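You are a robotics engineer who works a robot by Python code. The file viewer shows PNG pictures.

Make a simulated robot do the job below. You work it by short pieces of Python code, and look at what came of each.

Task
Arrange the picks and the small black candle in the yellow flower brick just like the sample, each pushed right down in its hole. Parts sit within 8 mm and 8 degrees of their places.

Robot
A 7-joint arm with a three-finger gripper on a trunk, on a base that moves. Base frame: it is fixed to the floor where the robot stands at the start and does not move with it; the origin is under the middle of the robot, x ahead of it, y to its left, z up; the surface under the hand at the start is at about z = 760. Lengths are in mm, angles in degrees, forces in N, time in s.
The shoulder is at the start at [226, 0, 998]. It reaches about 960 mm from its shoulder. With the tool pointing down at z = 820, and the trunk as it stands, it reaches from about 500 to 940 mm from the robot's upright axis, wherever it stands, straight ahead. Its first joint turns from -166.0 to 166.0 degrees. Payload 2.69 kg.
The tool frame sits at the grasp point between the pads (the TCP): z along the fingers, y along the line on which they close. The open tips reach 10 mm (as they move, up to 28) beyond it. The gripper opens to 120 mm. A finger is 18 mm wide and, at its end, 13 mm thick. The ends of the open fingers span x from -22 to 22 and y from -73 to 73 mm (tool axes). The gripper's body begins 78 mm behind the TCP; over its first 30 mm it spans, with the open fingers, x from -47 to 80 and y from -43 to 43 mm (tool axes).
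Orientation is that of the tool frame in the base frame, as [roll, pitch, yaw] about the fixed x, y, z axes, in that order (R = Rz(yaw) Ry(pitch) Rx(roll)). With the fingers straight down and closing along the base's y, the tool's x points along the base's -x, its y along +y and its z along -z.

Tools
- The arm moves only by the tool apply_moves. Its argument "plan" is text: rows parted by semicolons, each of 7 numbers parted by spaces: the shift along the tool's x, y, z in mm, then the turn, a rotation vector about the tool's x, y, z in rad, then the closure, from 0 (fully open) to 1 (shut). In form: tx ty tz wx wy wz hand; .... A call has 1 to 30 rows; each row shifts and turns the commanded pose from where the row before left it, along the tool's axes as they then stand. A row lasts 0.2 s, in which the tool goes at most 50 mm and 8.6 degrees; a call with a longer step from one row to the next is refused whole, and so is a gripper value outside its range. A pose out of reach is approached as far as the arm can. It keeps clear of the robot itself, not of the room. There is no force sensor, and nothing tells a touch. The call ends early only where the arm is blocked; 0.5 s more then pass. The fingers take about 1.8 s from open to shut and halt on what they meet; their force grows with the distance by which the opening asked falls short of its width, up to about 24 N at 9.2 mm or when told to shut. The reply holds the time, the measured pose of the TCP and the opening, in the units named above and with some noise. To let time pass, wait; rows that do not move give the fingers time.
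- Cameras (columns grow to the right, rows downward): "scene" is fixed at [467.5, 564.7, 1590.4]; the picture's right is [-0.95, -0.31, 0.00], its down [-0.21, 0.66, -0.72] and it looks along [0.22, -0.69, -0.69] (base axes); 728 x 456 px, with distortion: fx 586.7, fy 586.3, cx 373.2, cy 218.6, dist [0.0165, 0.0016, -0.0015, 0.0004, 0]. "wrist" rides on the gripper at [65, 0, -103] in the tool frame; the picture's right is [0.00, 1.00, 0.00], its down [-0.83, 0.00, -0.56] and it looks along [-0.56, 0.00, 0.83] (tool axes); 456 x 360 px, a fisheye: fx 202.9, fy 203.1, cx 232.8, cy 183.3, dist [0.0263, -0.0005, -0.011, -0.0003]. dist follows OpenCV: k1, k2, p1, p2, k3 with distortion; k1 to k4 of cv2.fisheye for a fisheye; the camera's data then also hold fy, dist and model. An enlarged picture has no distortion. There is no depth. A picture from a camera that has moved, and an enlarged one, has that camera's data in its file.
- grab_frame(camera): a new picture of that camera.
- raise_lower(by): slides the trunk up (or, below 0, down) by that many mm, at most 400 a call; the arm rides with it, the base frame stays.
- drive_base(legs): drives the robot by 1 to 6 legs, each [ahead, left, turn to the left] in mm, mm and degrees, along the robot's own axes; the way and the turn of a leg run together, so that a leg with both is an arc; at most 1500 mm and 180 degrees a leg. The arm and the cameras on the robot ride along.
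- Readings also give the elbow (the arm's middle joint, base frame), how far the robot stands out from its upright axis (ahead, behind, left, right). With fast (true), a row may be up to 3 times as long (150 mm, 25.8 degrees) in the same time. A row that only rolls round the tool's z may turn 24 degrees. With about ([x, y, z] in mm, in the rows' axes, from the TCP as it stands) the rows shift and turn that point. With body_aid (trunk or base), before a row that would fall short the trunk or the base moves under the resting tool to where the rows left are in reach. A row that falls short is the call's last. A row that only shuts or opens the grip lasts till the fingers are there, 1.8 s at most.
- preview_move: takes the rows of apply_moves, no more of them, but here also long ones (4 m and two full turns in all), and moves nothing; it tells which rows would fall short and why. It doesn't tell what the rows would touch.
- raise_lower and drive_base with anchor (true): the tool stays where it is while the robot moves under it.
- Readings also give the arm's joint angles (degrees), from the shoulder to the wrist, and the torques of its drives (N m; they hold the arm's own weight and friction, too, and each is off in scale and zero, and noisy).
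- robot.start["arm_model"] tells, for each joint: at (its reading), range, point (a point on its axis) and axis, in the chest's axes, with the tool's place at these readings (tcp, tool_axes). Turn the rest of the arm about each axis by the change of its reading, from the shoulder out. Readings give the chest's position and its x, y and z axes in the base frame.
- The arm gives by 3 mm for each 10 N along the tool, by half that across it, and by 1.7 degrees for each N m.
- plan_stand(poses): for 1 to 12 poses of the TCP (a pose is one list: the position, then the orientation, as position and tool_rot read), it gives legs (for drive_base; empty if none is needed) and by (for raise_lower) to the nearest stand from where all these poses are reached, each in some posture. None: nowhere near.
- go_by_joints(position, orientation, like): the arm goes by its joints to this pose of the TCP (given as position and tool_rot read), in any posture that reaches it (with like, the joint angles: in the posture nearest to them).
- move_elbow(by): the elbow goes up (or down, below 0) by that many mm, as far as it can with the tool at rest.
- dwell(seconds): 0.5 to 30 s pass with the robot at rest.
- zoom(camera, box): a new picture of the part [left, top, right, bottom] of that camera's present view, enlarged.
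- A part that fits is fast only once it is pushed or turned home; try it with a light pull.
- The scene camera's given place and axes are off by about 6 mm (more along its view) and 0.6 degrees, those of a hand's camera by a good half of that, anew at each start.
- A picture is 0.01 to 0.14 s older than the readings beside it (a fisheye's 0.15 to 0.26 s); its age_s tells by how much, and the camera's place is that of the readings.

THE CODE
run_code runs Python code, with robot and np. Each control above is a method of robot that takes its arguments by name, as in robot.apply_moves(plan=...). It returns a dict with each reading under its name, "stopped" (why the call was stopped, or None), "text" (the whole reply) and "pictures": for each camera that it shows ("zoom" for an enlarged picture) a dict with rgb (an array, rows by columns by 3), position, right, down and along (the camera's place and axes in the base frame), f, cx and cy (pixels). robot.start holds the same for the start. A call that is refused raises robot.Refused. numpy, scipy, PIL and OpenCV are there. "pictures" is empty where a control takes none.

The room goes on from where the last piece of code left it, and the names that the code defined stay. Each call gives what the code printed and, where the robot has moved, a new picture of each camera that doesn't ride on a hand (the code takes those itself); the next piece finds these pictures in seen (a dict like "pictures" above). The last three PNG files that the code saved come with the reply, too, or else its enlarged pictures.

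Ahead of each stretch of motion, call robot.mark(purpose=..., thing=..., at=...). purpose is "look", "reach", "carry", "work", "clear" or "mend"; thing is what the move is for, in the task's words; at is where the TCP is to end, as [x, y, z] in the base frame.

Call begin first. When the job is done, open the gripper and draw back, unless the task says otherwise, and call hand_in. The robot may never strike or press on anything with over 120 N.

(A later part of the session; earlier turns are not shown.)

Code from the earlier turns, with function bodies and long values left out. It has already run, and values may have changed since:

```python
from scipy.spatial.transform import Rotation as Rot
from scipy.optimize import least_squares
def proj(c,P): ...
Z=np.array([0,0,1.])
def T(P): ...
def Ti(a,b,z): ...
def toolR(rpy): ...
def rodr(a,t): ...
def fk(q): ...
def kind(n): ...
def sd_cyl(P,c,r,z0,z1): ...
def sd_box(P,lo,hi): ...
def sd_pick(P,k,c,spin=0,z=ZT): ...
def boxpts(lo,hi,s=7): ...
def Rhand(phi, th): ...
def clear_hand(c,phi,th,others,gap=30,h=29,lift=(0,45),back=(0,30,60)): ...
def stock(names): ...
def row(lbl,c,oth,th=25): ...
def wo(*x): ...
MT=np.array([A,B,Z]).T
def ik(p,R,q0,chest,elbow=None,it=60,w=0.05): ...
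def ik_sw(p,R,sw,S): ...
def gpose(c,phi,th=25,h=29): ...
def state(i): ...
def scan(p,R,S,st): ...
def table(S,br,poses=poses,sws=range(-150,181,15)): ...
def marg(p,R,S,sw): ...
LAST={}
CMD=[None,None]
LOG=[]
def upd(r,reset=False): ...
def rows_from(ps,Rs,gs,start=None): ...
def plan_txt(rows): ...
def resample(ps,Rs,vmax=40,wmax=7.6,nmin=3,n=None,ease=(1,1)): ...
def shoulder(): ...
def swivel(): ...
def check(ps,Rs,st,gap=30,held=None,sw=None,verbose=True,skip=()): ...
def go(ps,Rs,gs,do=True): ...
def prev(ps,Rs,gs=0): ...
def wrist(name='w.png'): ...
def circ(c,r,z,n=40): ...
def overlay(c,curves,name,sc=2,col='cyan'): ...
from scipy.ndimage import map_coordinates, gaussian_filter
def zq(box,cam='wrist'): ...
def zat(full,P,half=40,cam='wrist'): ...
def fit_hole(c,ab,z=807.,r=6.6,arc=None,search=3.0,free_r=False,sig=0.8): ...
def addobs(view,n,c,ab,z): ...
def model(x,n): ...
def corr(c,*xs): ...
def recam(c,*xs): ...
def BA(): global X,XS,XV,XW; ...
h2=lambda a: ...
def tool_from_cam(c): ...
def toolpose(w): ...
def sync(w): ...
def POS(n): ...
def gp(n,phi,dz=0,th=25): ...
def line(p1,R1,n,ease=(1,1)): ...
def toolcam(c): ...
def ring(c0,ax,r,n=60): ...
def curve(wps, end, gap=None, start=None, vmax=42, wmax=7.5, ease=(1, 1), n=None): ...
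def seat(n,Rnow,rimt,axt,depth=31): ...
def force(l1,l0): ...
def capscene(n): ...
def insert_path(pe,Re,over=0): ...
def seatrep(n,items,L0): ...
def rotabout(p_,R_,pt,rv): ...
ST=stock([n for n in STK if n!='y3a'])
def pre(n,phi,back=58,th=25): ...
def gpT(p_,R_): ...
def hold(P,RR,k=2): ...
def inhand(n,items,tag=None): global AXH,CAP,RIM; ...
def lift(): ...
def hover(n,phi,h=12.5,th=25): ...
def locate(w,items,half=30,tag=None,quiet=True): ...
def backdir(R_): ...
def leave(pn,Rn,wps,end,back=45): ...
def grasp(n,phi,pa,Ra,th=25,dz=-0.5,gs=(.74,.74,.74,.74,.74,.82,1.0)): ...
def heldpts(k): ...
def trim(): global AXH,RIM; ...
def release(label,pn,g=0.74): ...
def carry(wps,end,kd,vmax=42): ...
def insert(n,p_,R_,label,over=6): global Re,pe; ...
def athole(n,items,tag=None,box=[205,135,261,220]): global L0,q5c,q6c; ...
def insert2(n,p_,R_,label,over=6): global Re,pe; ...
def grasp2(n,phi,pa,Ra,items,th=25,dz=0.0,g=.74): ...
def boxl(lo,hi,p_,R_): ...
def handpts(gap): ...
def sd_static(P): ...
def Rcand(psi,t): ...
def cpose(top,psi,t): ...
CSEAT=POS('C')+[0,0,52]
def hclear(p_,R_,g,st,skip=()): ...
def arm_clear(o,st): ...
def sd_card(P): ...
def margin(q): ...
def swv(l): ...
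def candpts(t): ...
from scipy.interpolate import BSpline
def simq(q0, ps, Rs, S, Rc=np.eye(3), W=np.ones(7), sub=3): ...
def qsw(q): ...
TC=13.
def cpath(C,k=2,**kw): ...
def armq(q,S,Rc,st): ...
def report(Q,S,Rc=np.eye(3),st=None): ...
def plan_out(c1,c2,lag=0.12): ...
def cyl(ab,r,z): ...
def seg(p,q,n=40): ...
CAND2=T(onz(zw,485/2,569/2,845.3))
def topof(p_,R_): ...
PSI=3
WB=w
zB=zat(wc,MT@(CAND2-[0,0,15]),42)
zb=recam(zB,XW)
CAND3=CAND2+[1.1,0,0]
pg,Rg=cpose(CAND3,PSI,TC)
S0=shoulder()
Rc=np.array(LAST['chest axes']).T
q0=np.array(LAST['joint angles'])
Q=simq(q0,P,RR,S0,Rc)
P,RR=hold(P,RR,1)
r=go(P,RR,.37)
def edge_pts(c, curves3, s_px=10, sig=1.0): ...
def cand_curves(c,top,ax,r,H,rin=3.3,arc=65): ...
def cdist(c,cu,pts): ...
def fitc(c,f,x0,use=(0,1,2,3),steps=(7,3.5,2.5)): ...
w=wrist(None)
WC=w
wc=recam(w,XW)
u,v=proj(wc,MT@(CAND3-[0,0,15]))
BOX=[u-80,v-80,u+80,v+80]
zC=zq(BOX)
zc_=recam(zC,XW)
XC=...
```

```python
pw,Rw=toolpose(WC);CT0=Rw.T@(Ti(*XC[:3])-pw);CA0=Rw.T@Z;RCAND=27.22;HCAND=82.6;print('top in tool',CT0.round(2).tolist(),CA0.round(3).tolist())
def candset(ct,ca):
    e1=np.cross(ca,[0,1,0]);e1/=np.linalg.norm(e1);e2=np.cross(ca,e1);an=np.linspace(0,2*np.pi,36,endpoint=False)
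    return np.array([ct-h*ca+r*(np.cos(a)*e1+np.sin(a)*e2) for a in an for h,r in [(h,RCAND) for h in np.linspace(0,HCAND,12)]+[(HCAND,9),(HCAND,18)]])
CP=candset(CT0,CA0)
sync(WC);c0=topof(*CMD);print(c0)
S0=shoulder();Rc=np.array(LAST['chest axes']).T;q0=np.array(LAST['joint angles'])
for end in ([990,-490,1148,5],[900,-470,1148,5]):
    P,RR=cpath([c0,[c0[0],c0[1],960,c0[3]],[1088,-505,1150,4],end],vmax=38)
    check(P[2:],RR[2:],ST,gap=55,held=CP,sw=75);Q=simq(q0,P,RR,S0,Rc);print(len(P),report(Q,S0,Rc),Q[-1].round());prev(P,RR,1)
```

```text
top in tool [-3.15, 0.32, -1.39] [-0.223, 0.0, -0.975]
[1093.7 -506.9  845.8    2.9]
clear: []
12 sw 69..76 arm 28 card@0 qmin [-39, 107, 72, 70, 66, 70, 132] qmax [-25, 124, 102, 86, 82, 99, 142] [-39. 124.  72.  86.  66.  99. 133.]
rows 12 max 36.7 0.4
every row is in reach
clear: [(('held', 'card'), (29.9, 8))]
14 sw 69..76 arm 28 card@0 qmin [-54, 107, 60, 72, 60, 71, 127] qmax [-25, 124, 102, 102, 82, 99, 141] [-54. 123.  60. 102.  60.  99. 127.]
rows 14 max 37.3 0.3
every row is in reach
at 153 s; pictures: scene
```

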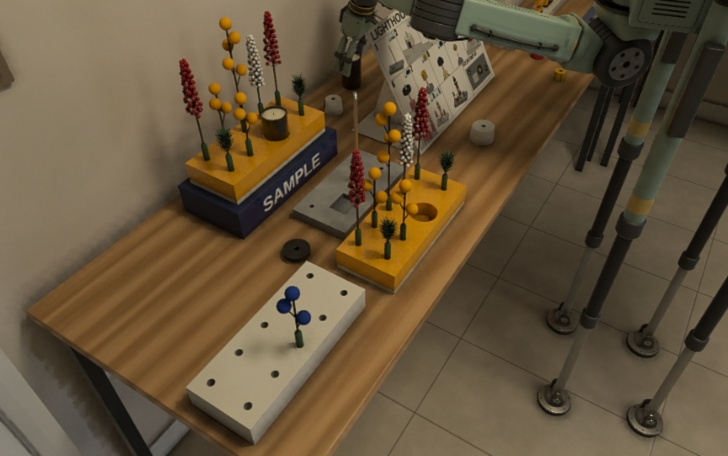

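```python
robot.mark(purpose='reach',thing='small black candle',at=[float(v) for v in CMD[0]])
Lopen=LOG[-1]
r=go([CMD[0]],[CMD[1]],[1.0]);print(swivel(),force(LOG[-1],Lopen)[0])
assert 50<r['finger_gap']<56
def inhand(tag=None,use=(0,1,2,3),x0=None):
    z_=zq(BOX);c=recam(z_,XW);w_=robot.grab_frame(camera='wrist')['pictures']['wrist']
    # tool pose that belongs to this very picture: same camera position, axes of the full picture
    p_,R_=toolpose(w_);c['position']=recam(w_,XW)['position']
    f=lambda x:cand_curves(c,p_+R_@x[:3],R_@np.array([x[3],x[4],-1.]),RCAND,HCAND)
    x,m=fitc(c,f,np.r_[CT0,CA0[:2]/-CA0[2]] if x0 is None else x0,use)
    if tag: overlay(c,f(x),tag,2)
    ca=np.array([x[3],x[4],-1.]);ca/=np.linalg.norm(ca)
    print('in hand top',x[:3].round(2).tolist(),'axis',np.degrees(np.arcsin(ca[:2])).round(2).tolist(),'bottom',(x[:3]-HCAND*ca).round(2).tolist(),'res',m.round(2))
    return x,ca
print('ref',CT0.round(2).tolist(),np.degrees(np.arcsin(CA0[:2])).round(2).tolist(),(CT0-HCAND*CA0).round(2).tolist())
x1,ca1=inhand('z.png')
assert np.linalg.norm(x1[:3]-CT0)<3
P,RR=cpath([c0,[c0[0],c0[1],960,c0[3]],[1088,-505,1152,4],[900,-470,1150,5]],vmax=38)
robot.mark(purpose='carry',thing='small black candle',at=[float(v) for v in cpose(CSEAT,0,TC)[0]])
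r=go(P,RR,1.0);print(swivel(),r['text'])
w=wrist('w.png');x2,ca2=inhand('z2.png')
```

```text
t 154.7 stop None T [1089.4 -507.5  840.8] err [-2.1 -0.4  0.2] rot [-0.02, -0.1, 0.32] gap 53.7
   q [-26.8 106.6 102.9  86.9  82.3  69.8 131.2] elbowT [ 754.3 -291.2 1133.8] chest [243.3, -583.8, 1035.2] tq [-0.87, 17.84, -10.37, -1.88, 0.29, -0.25, 0.09]
68.71708733897067 [ 0.2 -0.3 -1.8]
ref [-3.15, 0.32, -1.39] [-12.9, 0.03] [15.29, 0.28, 79.13]
in hand top [-2.82, -0.05, -4.11] axis [-12.98, 0.0] bottom [15.73, -0.05, 76.38] res 0.1
t 157.9 stop None T [ 895.5 -468.6 1145.3] err [-2.3  1.6  0.6] rot [-0.28, -0.12, -0.17] gap 53.7
   q [-49.4 116.2  55.7 102.5  65.6 106.4 123.5] elbowT [ 636.1 -225.5 1212.9] chest [243.5, -583.8, 1034.4] tq [-0.42, 12.36, -9.28, -3.79, 0.41, -0.18, -0.01]
87.57385343202893 clock: 157.9
position: [764.8, -660.7, 1145.3]
tool_rot: [-179.7, 13.1, 171.7]
finger_gap: 53.7
joint angles: [-49.4, 116.2, 55.7, 102.5, 65.6, 106.4, 123.5]
joint torques: [-0.42, 12.36, -9.28, -3.79, 0.41, -0.18, -0.01]
elbow: [567.8, -364.8, 1212.9]
joints allow a turn about the tool's z of: [50.0, -300.0]
trunk travel left (down, up): [-613.0, 0.0]
robot x, y, heading: [120.6, -586.9, 0.5]
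stands out: [680.0, 306.0, 306.0, 306.0]
chest position: [243.5, -583.8, 1034.4]
chest axes: [[1.0, 0.0046, -0.0002], [-0.0046, 1.0, 0.0], [0.0002, 0.0, 1.0]]
in hand top [-3.48, 0.54, -0.82] axis [-13.31, 0.47] bottom [15.54, -0.13, 79.56] res 0.75
at 158 s; pictures: scene, z.png, w.png, z2.png
```

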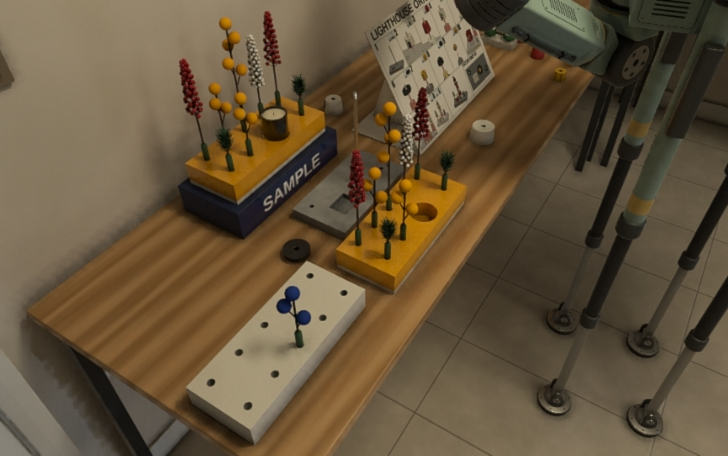

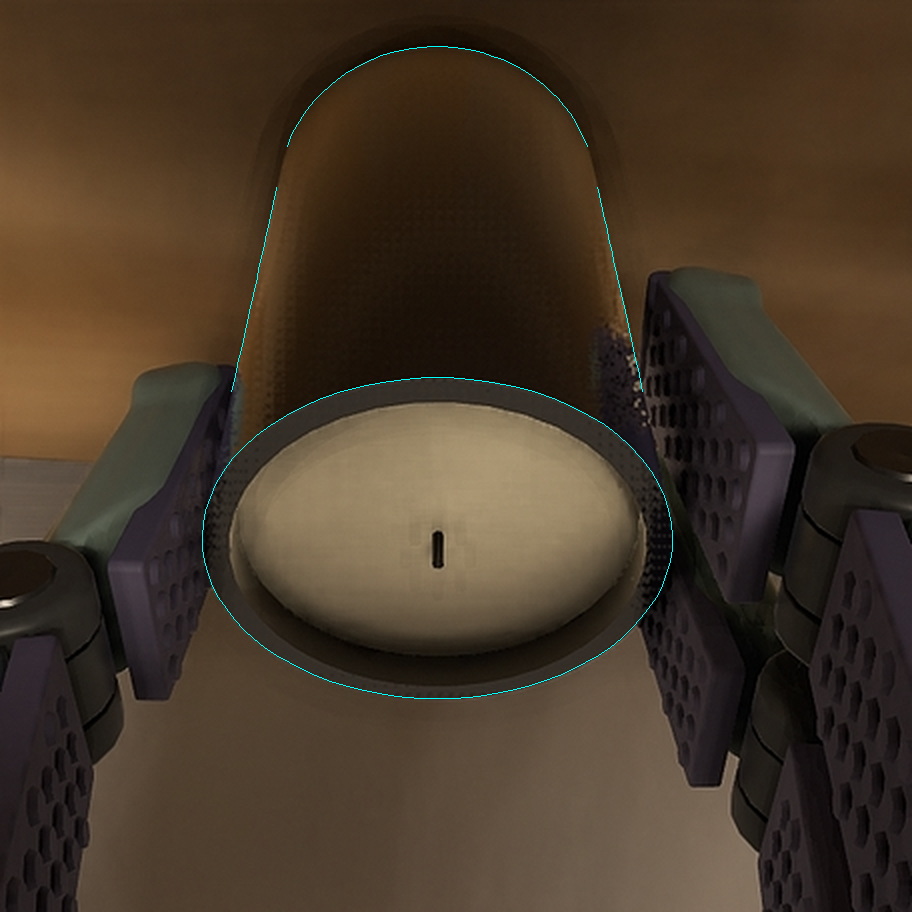

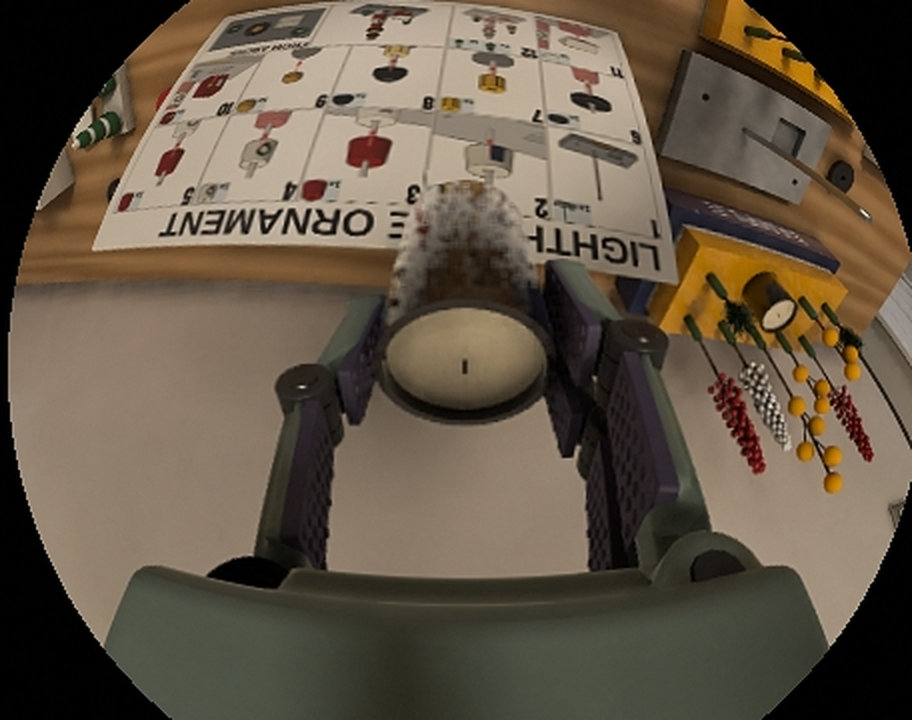

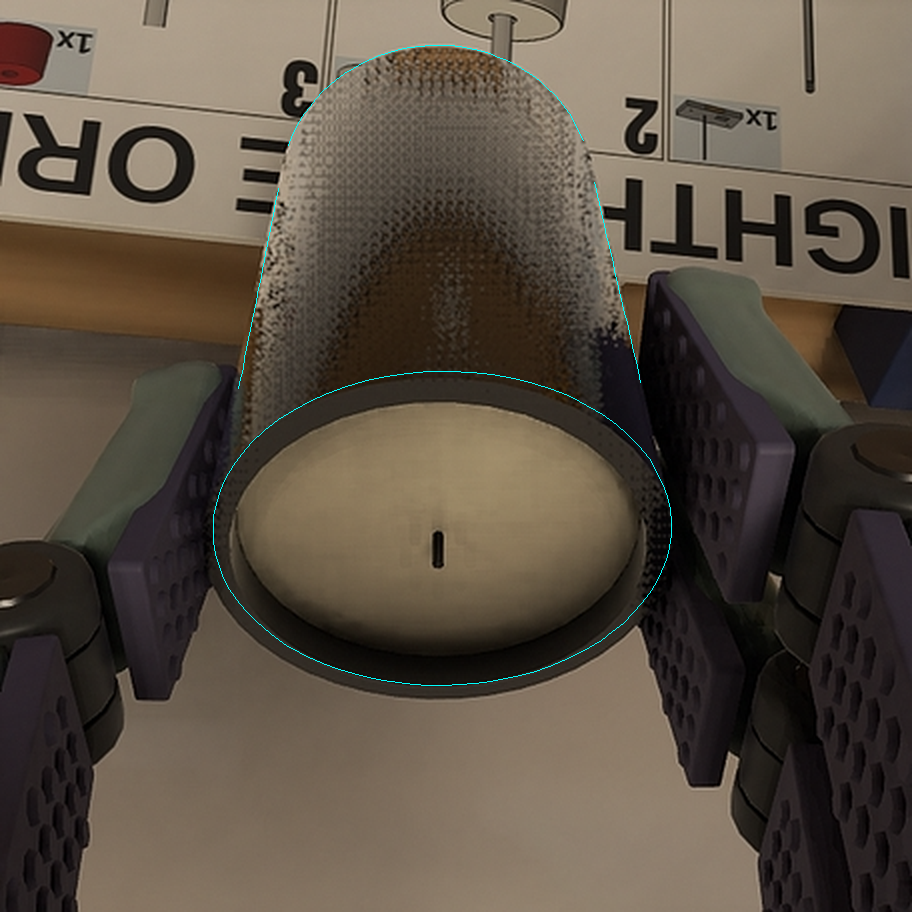

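```python
CT1=x1[:3].copy();CA1=ca1.copy();CP=candset(CT1,CA1);CB1=CT1-HCAND*CA1
S0=shoulder();Rc=np.array(LAST['chest axes']).T;q0=np.array(LAST['joint angles'])
p0,R0=toolpose(w);tp=T(p0+R0@CT1);print(tp)
D=Ti(592-tp[0],-120-tp[1],0)
PP=[p0+D*s for s in np.linspace(0,1,40)]
check(PP[:1],[R0],ST,gap=55,held=CP)
mn=[]
for s_,p_ in zip(np.linspace(0,1,40),PP):
    X=(CP@R0.T+p_)@MT;d=min([v.min() for v in sd_static(X).values()]+[sd_pick(X,k,cc,sp).min() for k,cc,sp in ST.values()])
    mn.append((d,hclear(p_,R0,55,ST)[0][1],armq(q0,S0+D*s_,Rc,ST)[0]))
mn=np.min(mn,0);print(mn);assert mn.min()>25
hd=np.arctan2(Rc[1,0],Rc[0,0])*0.5+np.radians(LAST['robot x, y, heading'][2])*0.5
leg=[float(D[0]*np.cos(hd)+D[1]*np.sin(hd)),float(-D[0]*np.sin(hd)+D[1]*np.cos(hd)),0.];print(leg)
robot.mark(purpose='carry',thing='small black candle',at=[float(v) for v in cpose(CSEAT,0,TC)[0]])
r=robot.drive_base(legs=[leg]);upd(r,True);print(T(shoulder()),swivel())
w=wrist(None);wc=recam(w,XW)
overlay(wc,[cyl(POS('C'),28.2,810.4)]+[cyl(POS(n),6.6,810.4) for n in ('F0','F1','F4','B0','B1','B2','B3','B4')],'w.png',3)
x2,ca2=inhand('z2.png',x0=x1)
```

```text
[ 898.7 -469.1 1149.7]
clear: []
[ 37.7  94.  133.8]
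[-216.16148322767552, 411.3338457708666, 0.0]
t 161.5 stop None T [ 586.3 -115.9 1144.9] err [0. 0. 0.] rot [0.0, 0.0, 0.0] gap 53.7
   q [-49.4 116.2  55.7 102.5  65.6 106.3 123.6] elbowT [ 326.   126.4 1213. ] chest [22.2, -174.1, 1035.2] tq [-0.71, 12.91, -9.21, -3.69, 0.5, -0.2, 0.04]
[ 158.4 -140.2 1035.2] 87.74636832524129
in hand top [-2.83, -0.04, -4.1] axis [-13.06, 0.02] bottom [15.83, -0.07, 76.36] res 0.25
at 162 s; pictures: scene, w.png, z2.png
```

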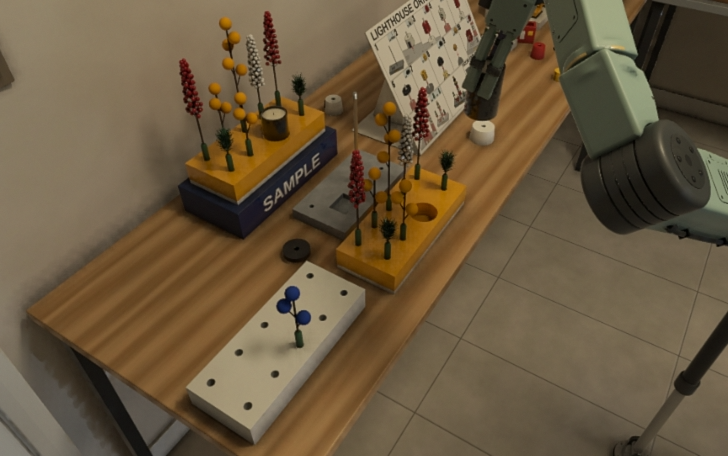

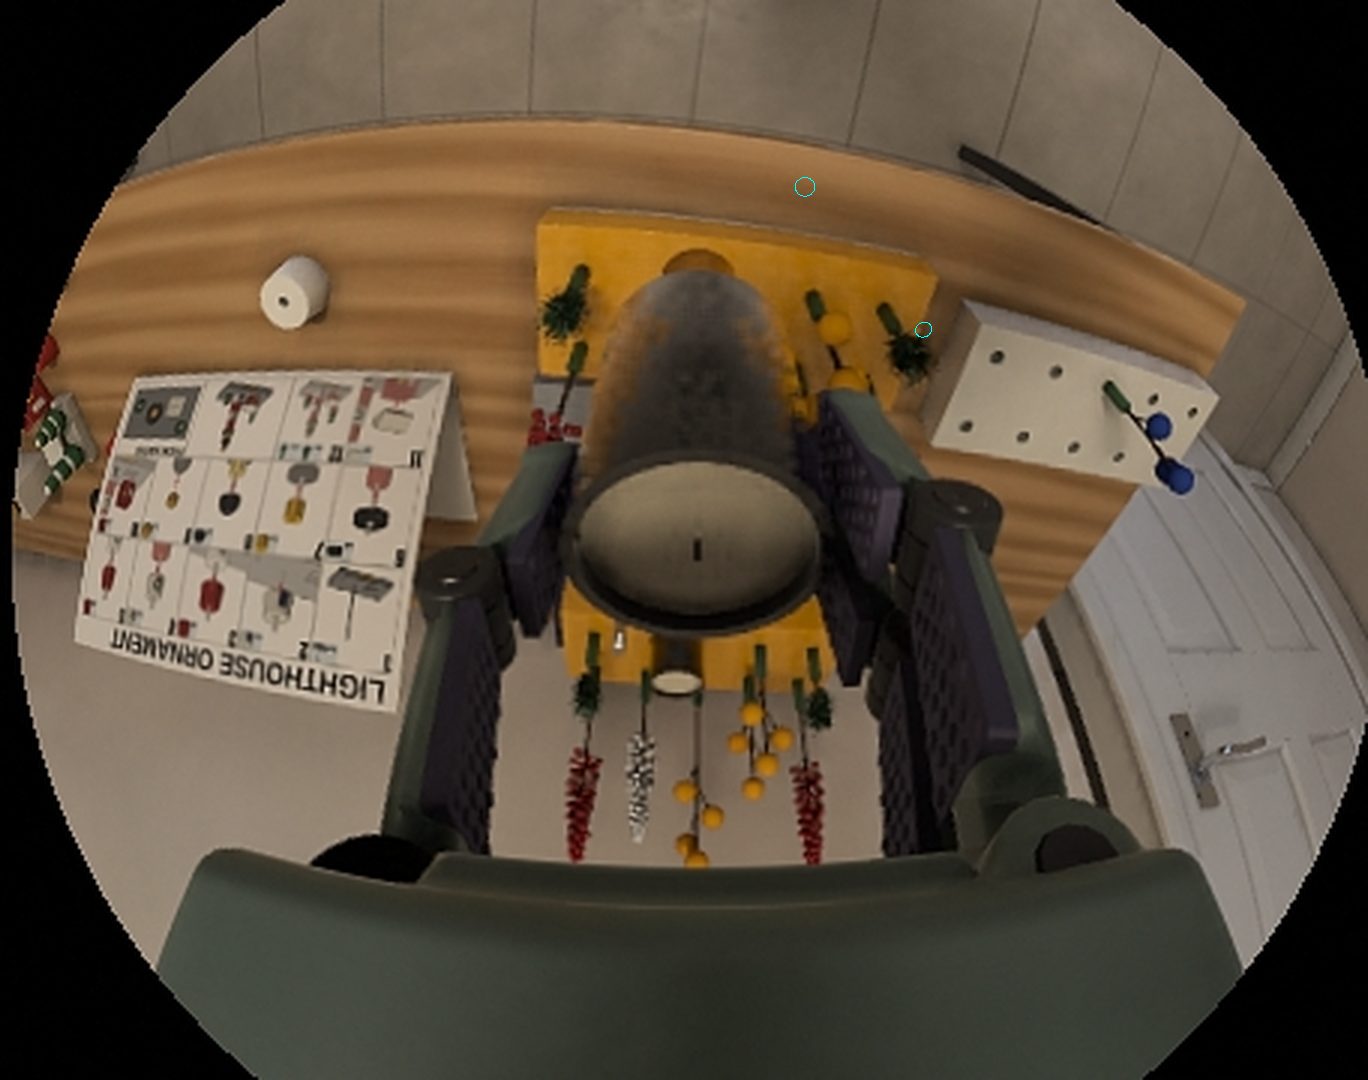

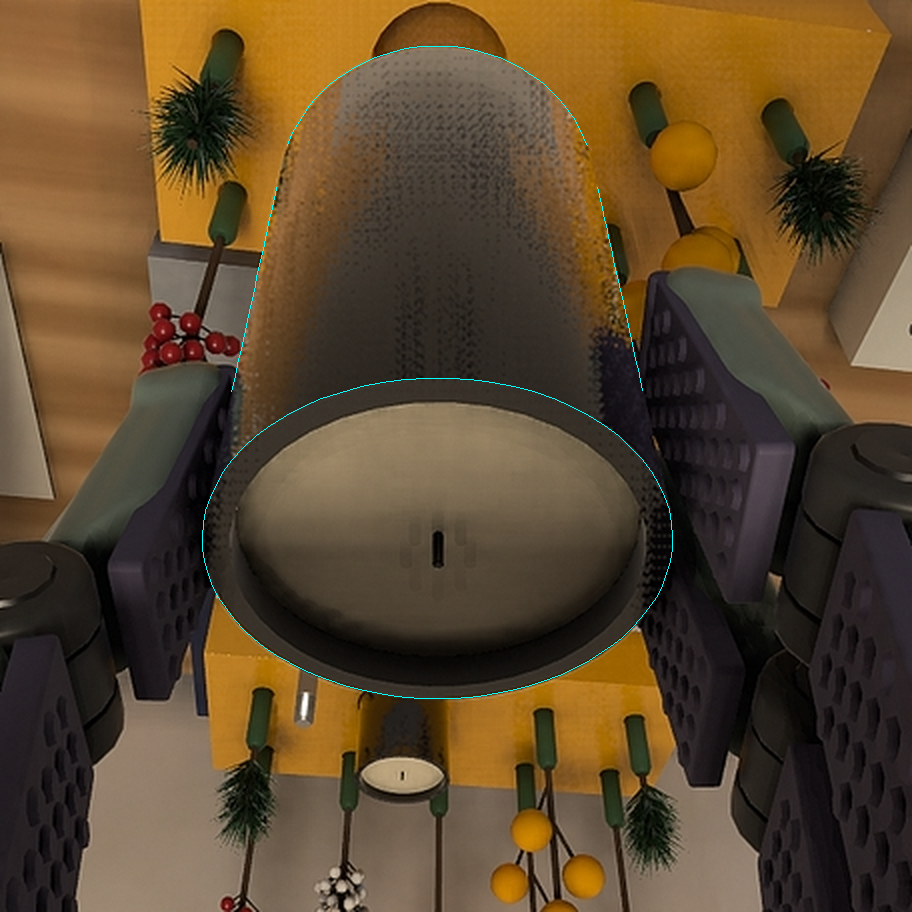

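```python
for n in ('C','F0','F1','F4','B0','B2'): print(n,POS(n))
print({n:(k,np.round(cc,1).tolist(),sp) for n,(k,cc,sp) in ST.items()})
```

```text
C [[ 279.7 -159.9 1979.5]
 [-202.2   45.2 2326.6]
 [ 565.1 -122.7 1082.1]]
F0 [[ 565.  -122.6 1104.6]
 [ 565.  -122.6 1097.1]
 [ 565.1 -122.7 1082.1]]
F1 [[ 325.8  -19.3 1283.2]
 [1077.  -188.8   37.5]
 [ 565.1 -122.7 1082.1]]
F4 [[ -391.8   290.7  1818.9]
 [ 2612.8  -387.5 -3141.3]
 [  565.1  -122.7  1082.1]]
B0 [[  53.   -56.4 2156.8]
 [ 325.8  -19.3 1274.4]
 [ 565.1 -122.7 1082.1]]
B2 [[-425.4  150.3 2514. ]
 [1349.7 -151.7 -844.8]
 [ 565.1 -122.7 1082.1]]
{'blue': ('blue', [700.1, 262.8], 0), 'B1': ('y3', [736.6, -28.1], -4), 'B3': ('white', [734.4, -140.6], 0), 'B4': ('red', [733.3, -196.8], 0), 'F4': ('pine', [670.1, -195.6], 0), 'B2': ('y5', [735.5, -84.4], -28), 'F1': ('y3', [673.4, -26.9], -5), 'B0': ('red', [737.7, 28.1], 0), 'F0': ('pine', [674.5, 29.4], 0)}
at 162 s; pictures: none, as the robot has not moved
```

```python
HOLES={n:np.r_[cc,810.4] for n,(k,cc,sp) in ST.items() if n!='blue'};HOLES['C']=np.array([673.7,-111.2,810.4])
def POS(n): return HOLES[n].copy()
overlay(wc,[cyl(POS('C'),28.2,810.4)]+[cyl(POS(n),6.6,810.4) for n in ('F0','F1','F4','B0','B1','B2','B3','B4')],'w.png',3)
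zh=zat(wc,MT@(POS('C')+[-10,0,0]),55);overlay(recam(zh,XW),[cyl(POS('C'),28.2,810.4)]+[cyl(POS(n),6.6,810.4) for n in ('F0','F1','F4','B0','B1','B2','B3','B4')],'z.png',2)
CA1=(ca1+ca2)/np.linalg.norm(ca1+ca2);CB1=CT1-HCAND*CA1
def bpose(bot,psi):
    R=Rcand(psi,TC);R=Rot.align_vectors([Z],[R@CA1])[0].as_matrix()@R
    return MT@np.array(bot)-R@CB1,R
def bpath(C,k=2,**kw):
    C=np.array(C,float);k=min(k,len(C)-1)
    kn=np.r_[[0]*k,np.linspace(0,1,len(C)-k+1),[1]*k];Q=BSpline(kn,C,k)(np.linspace(0,1,200))
    L=[bpose(q[:3],q[3]) for q in Q]
    return resample([l[0] for l in L],[l[1] for l in L],**kw)
sync(w);b0=np.r_[T(CMD[0]+CMD[1]@CB1),topof(*CMD)[3]];print(b0,np.degrees(np.arcsin((MT.T@CMD[1]@CA1)[:2])))
S0=shoulder();Rc=np.array(LAST['chest axes']).T;q0=np.array(LAST['joint angles'])
for psi in (-4,0,4):
    print(psi,hclear(*bpose(POS('C')-[0,0,31],psi),55,ST),hclear(*bpose(POS('C')-[0,0,31],psi),65,ST))
PS=2
P,RR=bpath([b0,[615,-112,980,PS],[672,-111.2,872,PS],[*(POS('C')+[0,0,16]),PS]],vmax=32)
check(P,RR,ST,gap=55,held=CP);Q=simq(q0,P,RR,S0,Rc);print(len(P),report(Q,S0,Rc),Q[-1].round());prev(P,RR,1)
```

```text
[ 590.4 -115.6 1065.4    5.7] [-0.2  0.3]
-4 [('B2', 16), ('brick', 17), ('B3', 21)] [('B2', 16), ('F4', 17), ('brick', 18)]
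0 [('brick', 17), ('B2', 17), ('B3', 19)] [('B2', 17), ('F4', 17), ('brick', 18)]
4 [('brick', 17), ('B3', 18), ('B2', 18)] [('F4', 17), ('brick', 18), ('B3', 18)]
clear: [(('held', 'brick'), (16.0, 9)), (('held', 'B3'), (20.2, 9)), (('hand', 'B3'), (20.5, 9)), (('hand', 'B2'), (22.6, 9)), (('hand', 'F4'), (24.8, 9)), (('hand', 'F1'), (29.3, 8)), (('held', 'B2'), (32.5, 6))]
10 sw 87..88 arm 93 B2@9 qmin [-49, 98, 57, 103, 67, 88, 124] qmax [-45, 116, 81, 110, 89, 106, 127] [-45.  98.  81. 110.  89.  88. 126.]
rows 10 max 31.8 1.0
every row is in reach
at 162 s; pictures: scene, w.png, z.png
```

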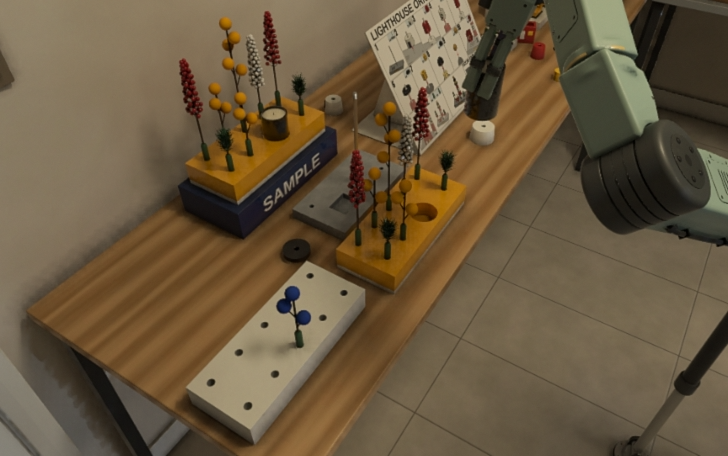

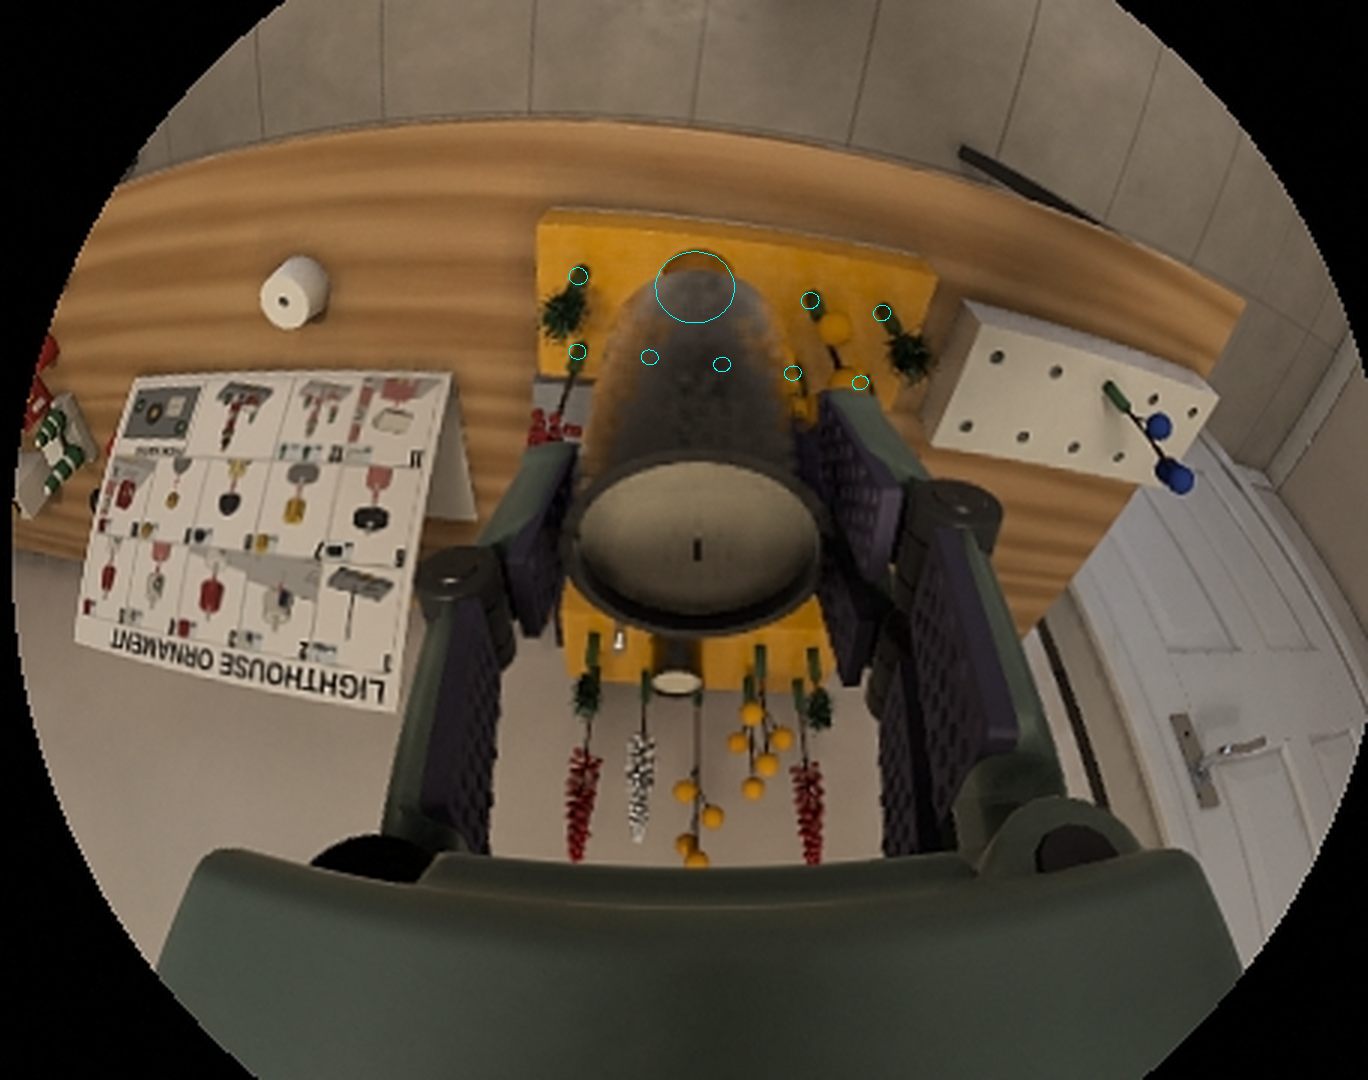

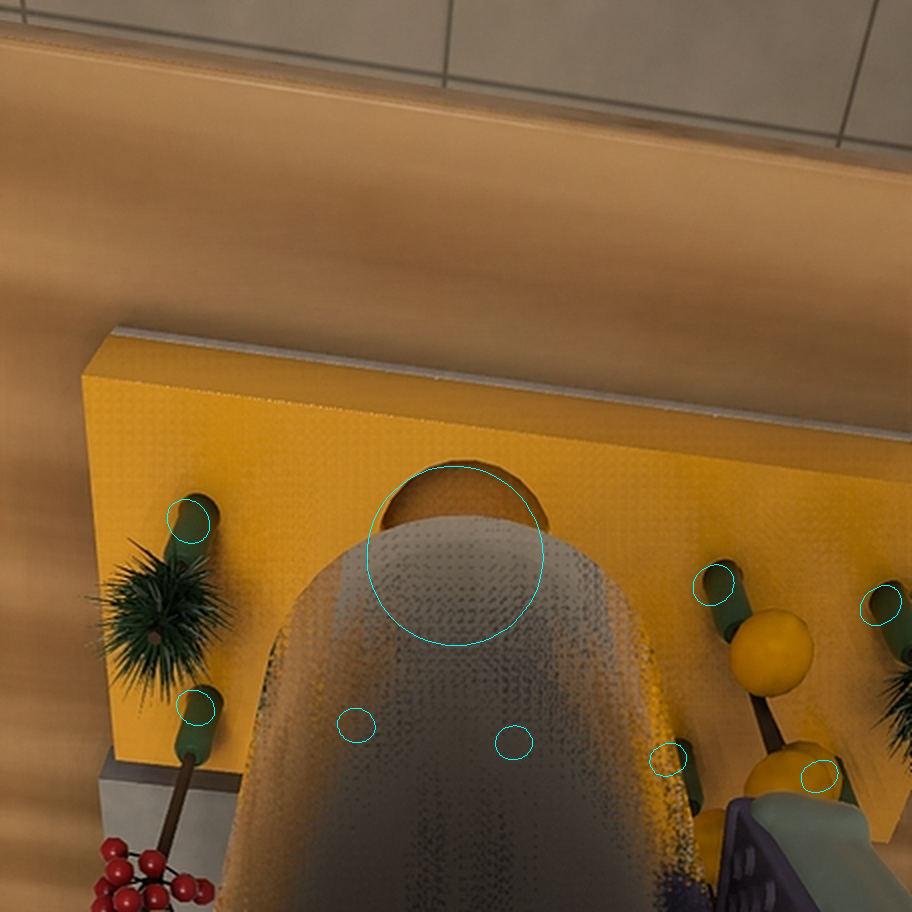

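```python
aim=POS('C')+[-0.3,1.2,16]
P,RR=bpath([b0,[615,-112,980,PS],[671.5,-110.2,872,PS],[*aim,PS]],vmax=32)
P,RR=hold(P,RR,2)
robot.mark(purpose='carry',thing='small black candle',at=[float(v) for v in bpose(POS('C')-[0,0,31],PS)[0]])
r=go(P,RR,1.0);Lh=LOG[-1]
def lookC(tag='z.png',arc=70):
    w_=wrist(None);wc_=recam(w_,XW);p_,R_=toolpose(w_)
    zh_=zat(wc_,MT@(POS('C')+[-8,0,0]),48);c=recam(zh_,XW);c['position']=wc_['position']
    o=fit_hole(c,POS('C')[:2],z=810.4,r=28.2,arc=arc,search=3.0)
    bot=T(p_+R_@CB1);ax=MT.T@R_@CA1
    print('hole',o[0].round(2).tolist(),'res',round(o[2],3),o[3],'bottom',bot.round(2).tolist(),'tilt',np.degrees(np.arcsin(ax[:2])).round(2).tolist(),'offset',(bot[:2]-o[0]).round(2).tolist())
    cc=cand_curves(c,p_+R_@CT1,R_@CA1,RCAND,HCAND)
    overlay(c,[cyl(o[0],28.2,810.4)]+cc[1:],tag,2)
    return w_,c,o[0],bot
w,ch,hole,bot=lookC()
overlay(recam(w,XW),[cyl(POS('C'),28.2,810.4)]+[cyl(POS(n),6.6,810.4) for n in ('F0','F1','F4','B0','B1','B2','B3','B4')],'w.png',3)
x3,ca3=inhand(None,x0=x1)
```

```text
t 164.0 stop None T [ 670.2 -113.7  905.8] err [-1.4 -3.7  1.4] rot [0.08, 0.22, -0.38] gap 53.7
   q [-45.2  98.6  80.9 110.2  89.1  88.  126.5] elbowT [ 369.8  145.3 1092.2] chest [23.2, -175.6, 1034.9] tq [-1.75, 14.81, -12.29, -0.77, 0.41, -0.16, 0.1]
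hole [673.8, -110.16] res 0.055 43 bottom [673.31, -113.16, 827.54] tilt [0.15, -0.05] offset [-0.49, -2.99]
in hand top [-2.83, -0.04, -4.13] axis [-13.01, -0.14] bottom [15.77, 0.16, 76.35] res 0.33
at 164 s; pictures: scene, z.png, w.png
```

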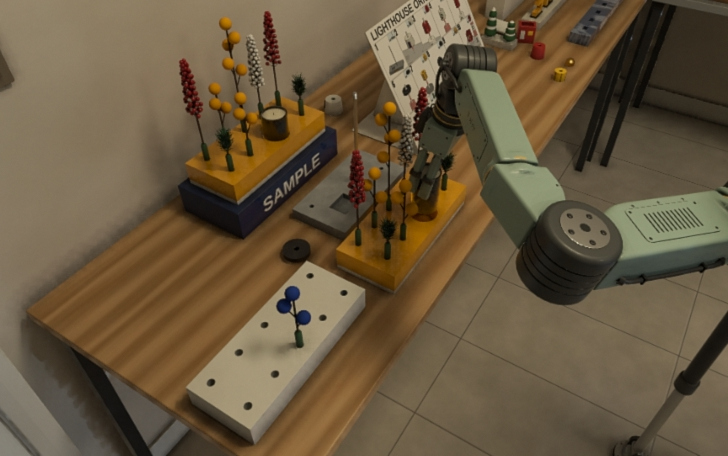

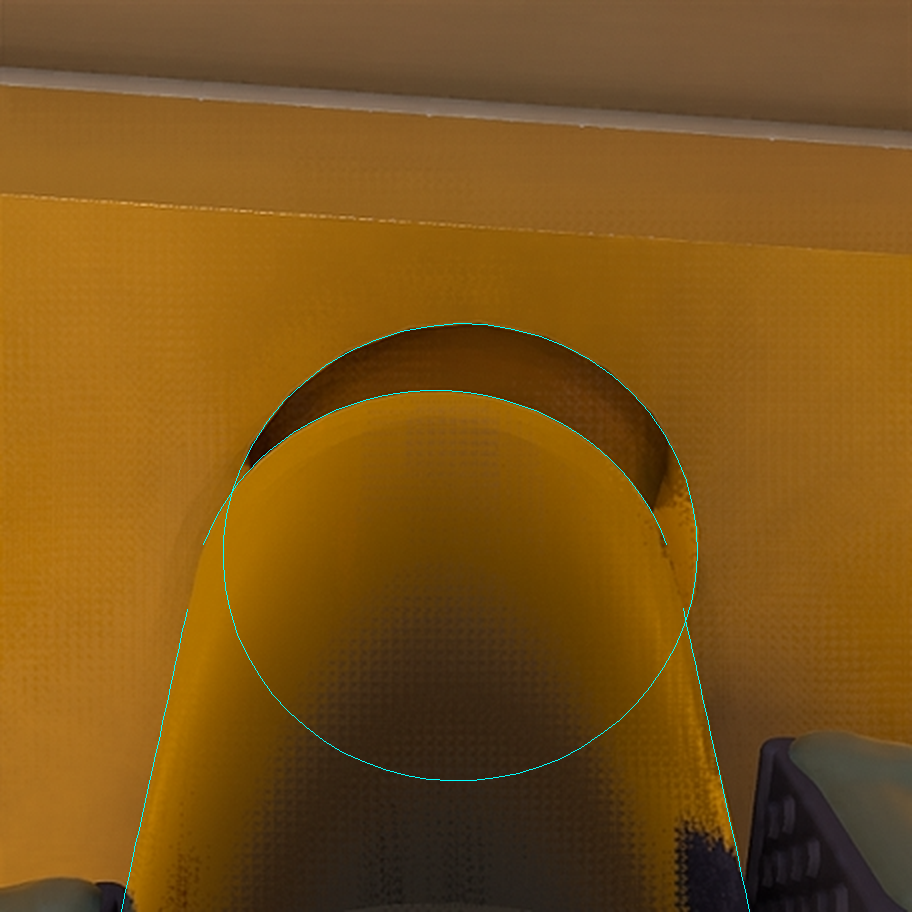

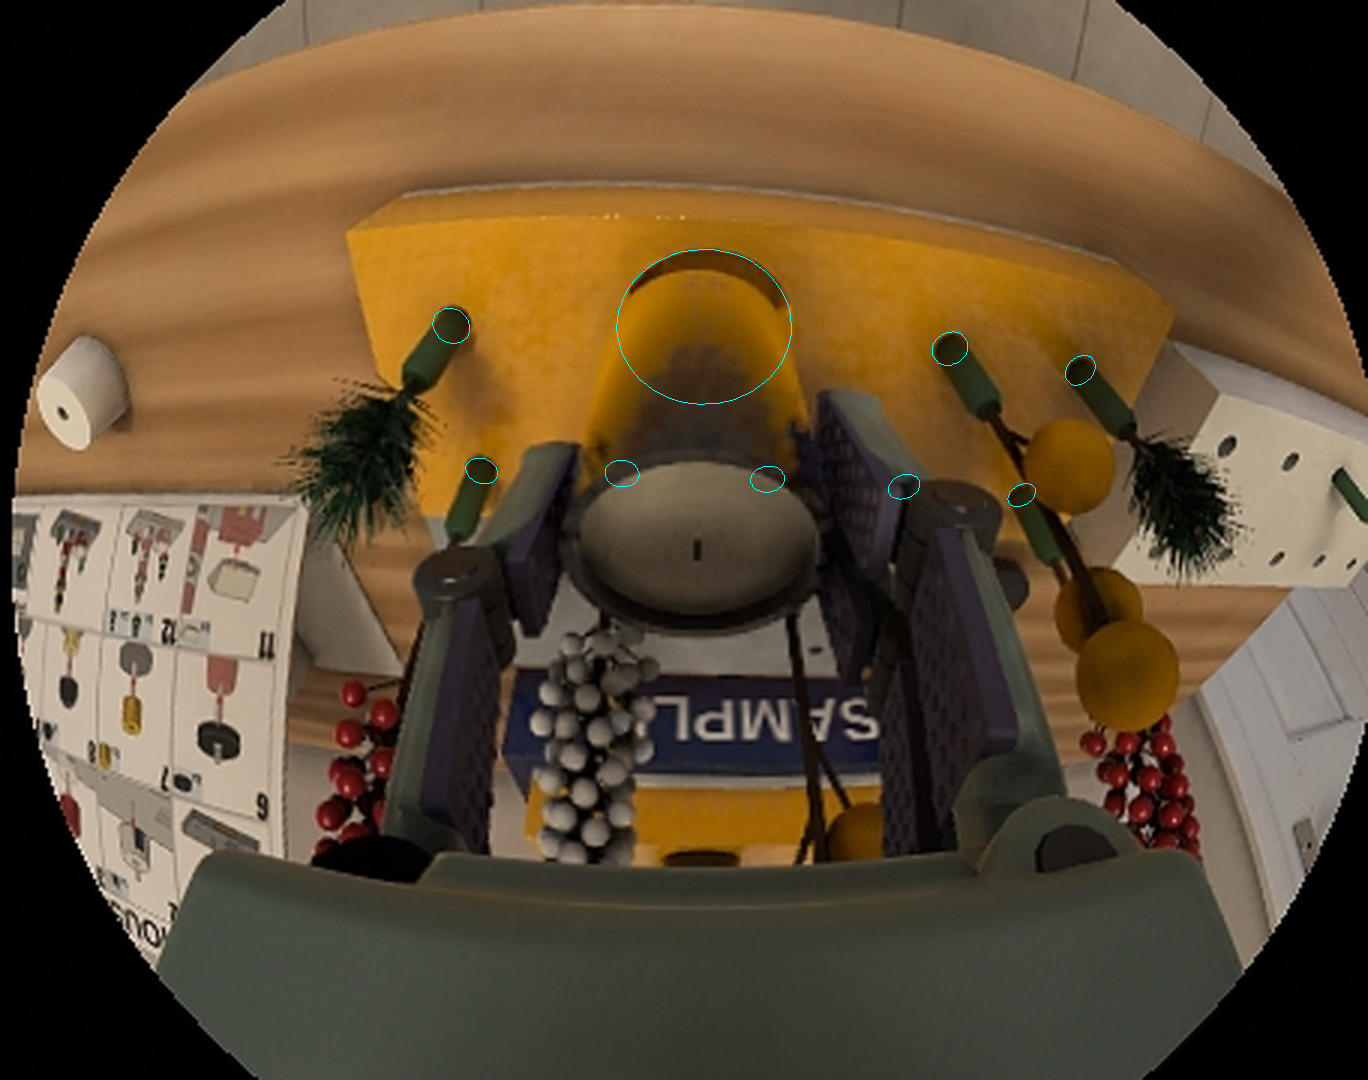

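```python
p1=CMD[0]+Ti(0.4,2.4,-12.0);R1=CMD[1]
P=np.array([CMD[0]+Ti(0.3,1.6,-5),p1,p1]);RR=np.array([R1]*3)
r=go(P,RR,1.0);Lh=LOG[-1]
robot.grab_frame(camera='wrist')
w,ch,hole,bot=lookC(arc=58)
```

```text
t 164.8 stop None T [ 669.4 -110.1  893.9] err [-2.5 -2.5  1.5] rot [0.08, 0.22, -0.38] gap 53.7
   q [-45.6  97.7  82.1 110.7  90.3  87.1 126.5] elbowT [ 369.1  146.7 1086.1] chest [23.2, -175.6, 1034.9] tq [-0.71, 14.79, -11.57, -1.23, 0.56, -0.36, 0.03]
hole [672.72, -108.68] res 0.055 50 bottom [673.09, -108.87, 815.49] tilt [0.25, -0.09] offset [0.36, -0.18]
at 165 s; pictures: scene, z.png
```

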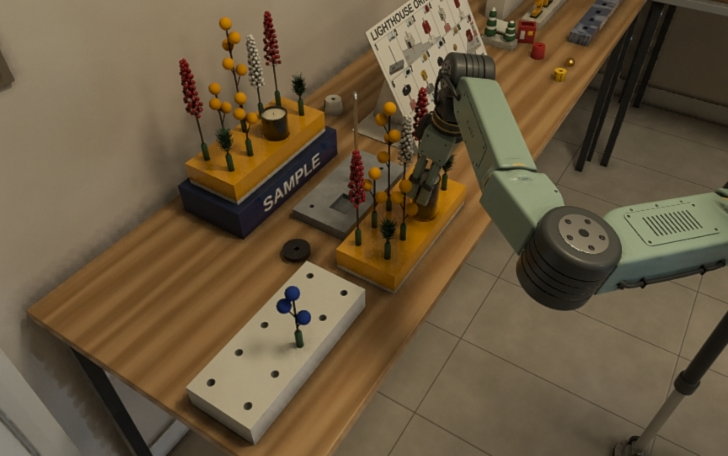

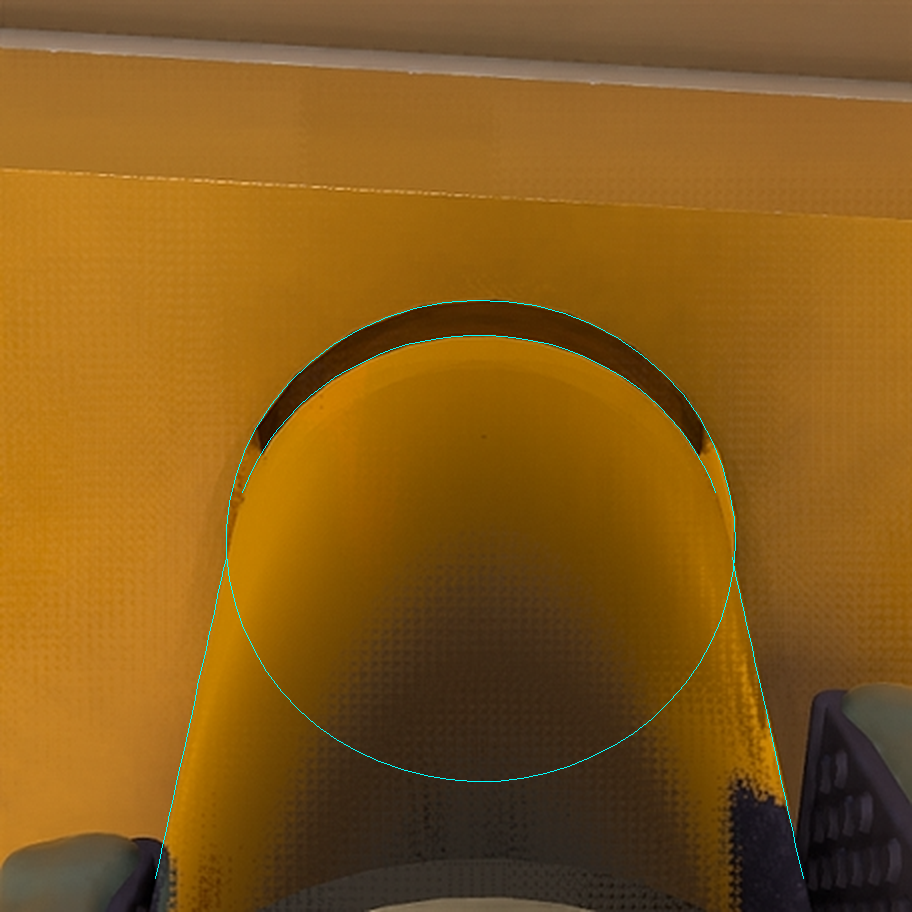

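```python
robot.mark(purpose='work',thing='small black candle',at=[float(v) for v in CMD[0]-37*Z])
pa=CMD[0].copy();R1=CMD[1];z0=r['position'][2]
r=go([pa+Ti(-0.3,0.1,-4),pa+Ti(-0.3,0.1,-10)],[R1]*2,1.0);F=force(LOG[-1],Lh)[0];print('F',F,'dz',r['position'][2]-z0)
assert abs(F[2])<7 and r['position'][2]-z0<-8
r=go([pa+Ti(-0.3,0.1,-d) for d in (17,26,33,37,39)],[R1]*5,1.0);F=force(LOG[-1],Lh)[0];print('F',F,'dz',r['position'][2]-z0)
robot.grab_frame(camera='wrist');w=wrist('w.png');x3,ca3=inhand('z.png',x0=x1,use=(0,2,3))
p_,R_=toolpose(w);print('rim',T(p_+R_@x3[:3]))
```

```text
t 165.7 stop None T [ 670.9 -110.9  883.4] err [-0.8 -3.4  1. ] rot [0.08, 0.22, -0.38] gap 53.7
   q [-45.7  97.   83.1 111.   91.3  86.3 126.4] elbowT [ 367.9  150.  1082.2] chest [23.1, -175.6, 1034.9] tq [-1.17, 15.19, -11.64, -0.62, 0.55, -0.35, 0.08]
F [-0.5  0.2  0.8] dz -10.5
t 166.8 stop None T [ 669.3 -109.2  856.4] err [-2.3 -1.7  3. ] rot [-0.01, 0.12, -0.4] gap 53.7
   q [-45.9  95.2  86.  111.8  94.2  84.2 125.8] elbowT [ 368.   151.7 1067.1] chest [22.8, -175.5, 1035.0] tq [-1.88, 13.63, -9.38, -0.4, 0.53, 0.07, 0.08]
F [-0.6  1.3 -4.4] dz -37.5
in hand top [-2.76, -0.04, -4.21] axis [-12.96, -0.06] bottom [15.76, 0.05, 76.29] res 0.3
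rim [ 673.3 -109.7  860.5]
at 167 s; pictures: scene, w.png, z.png
```

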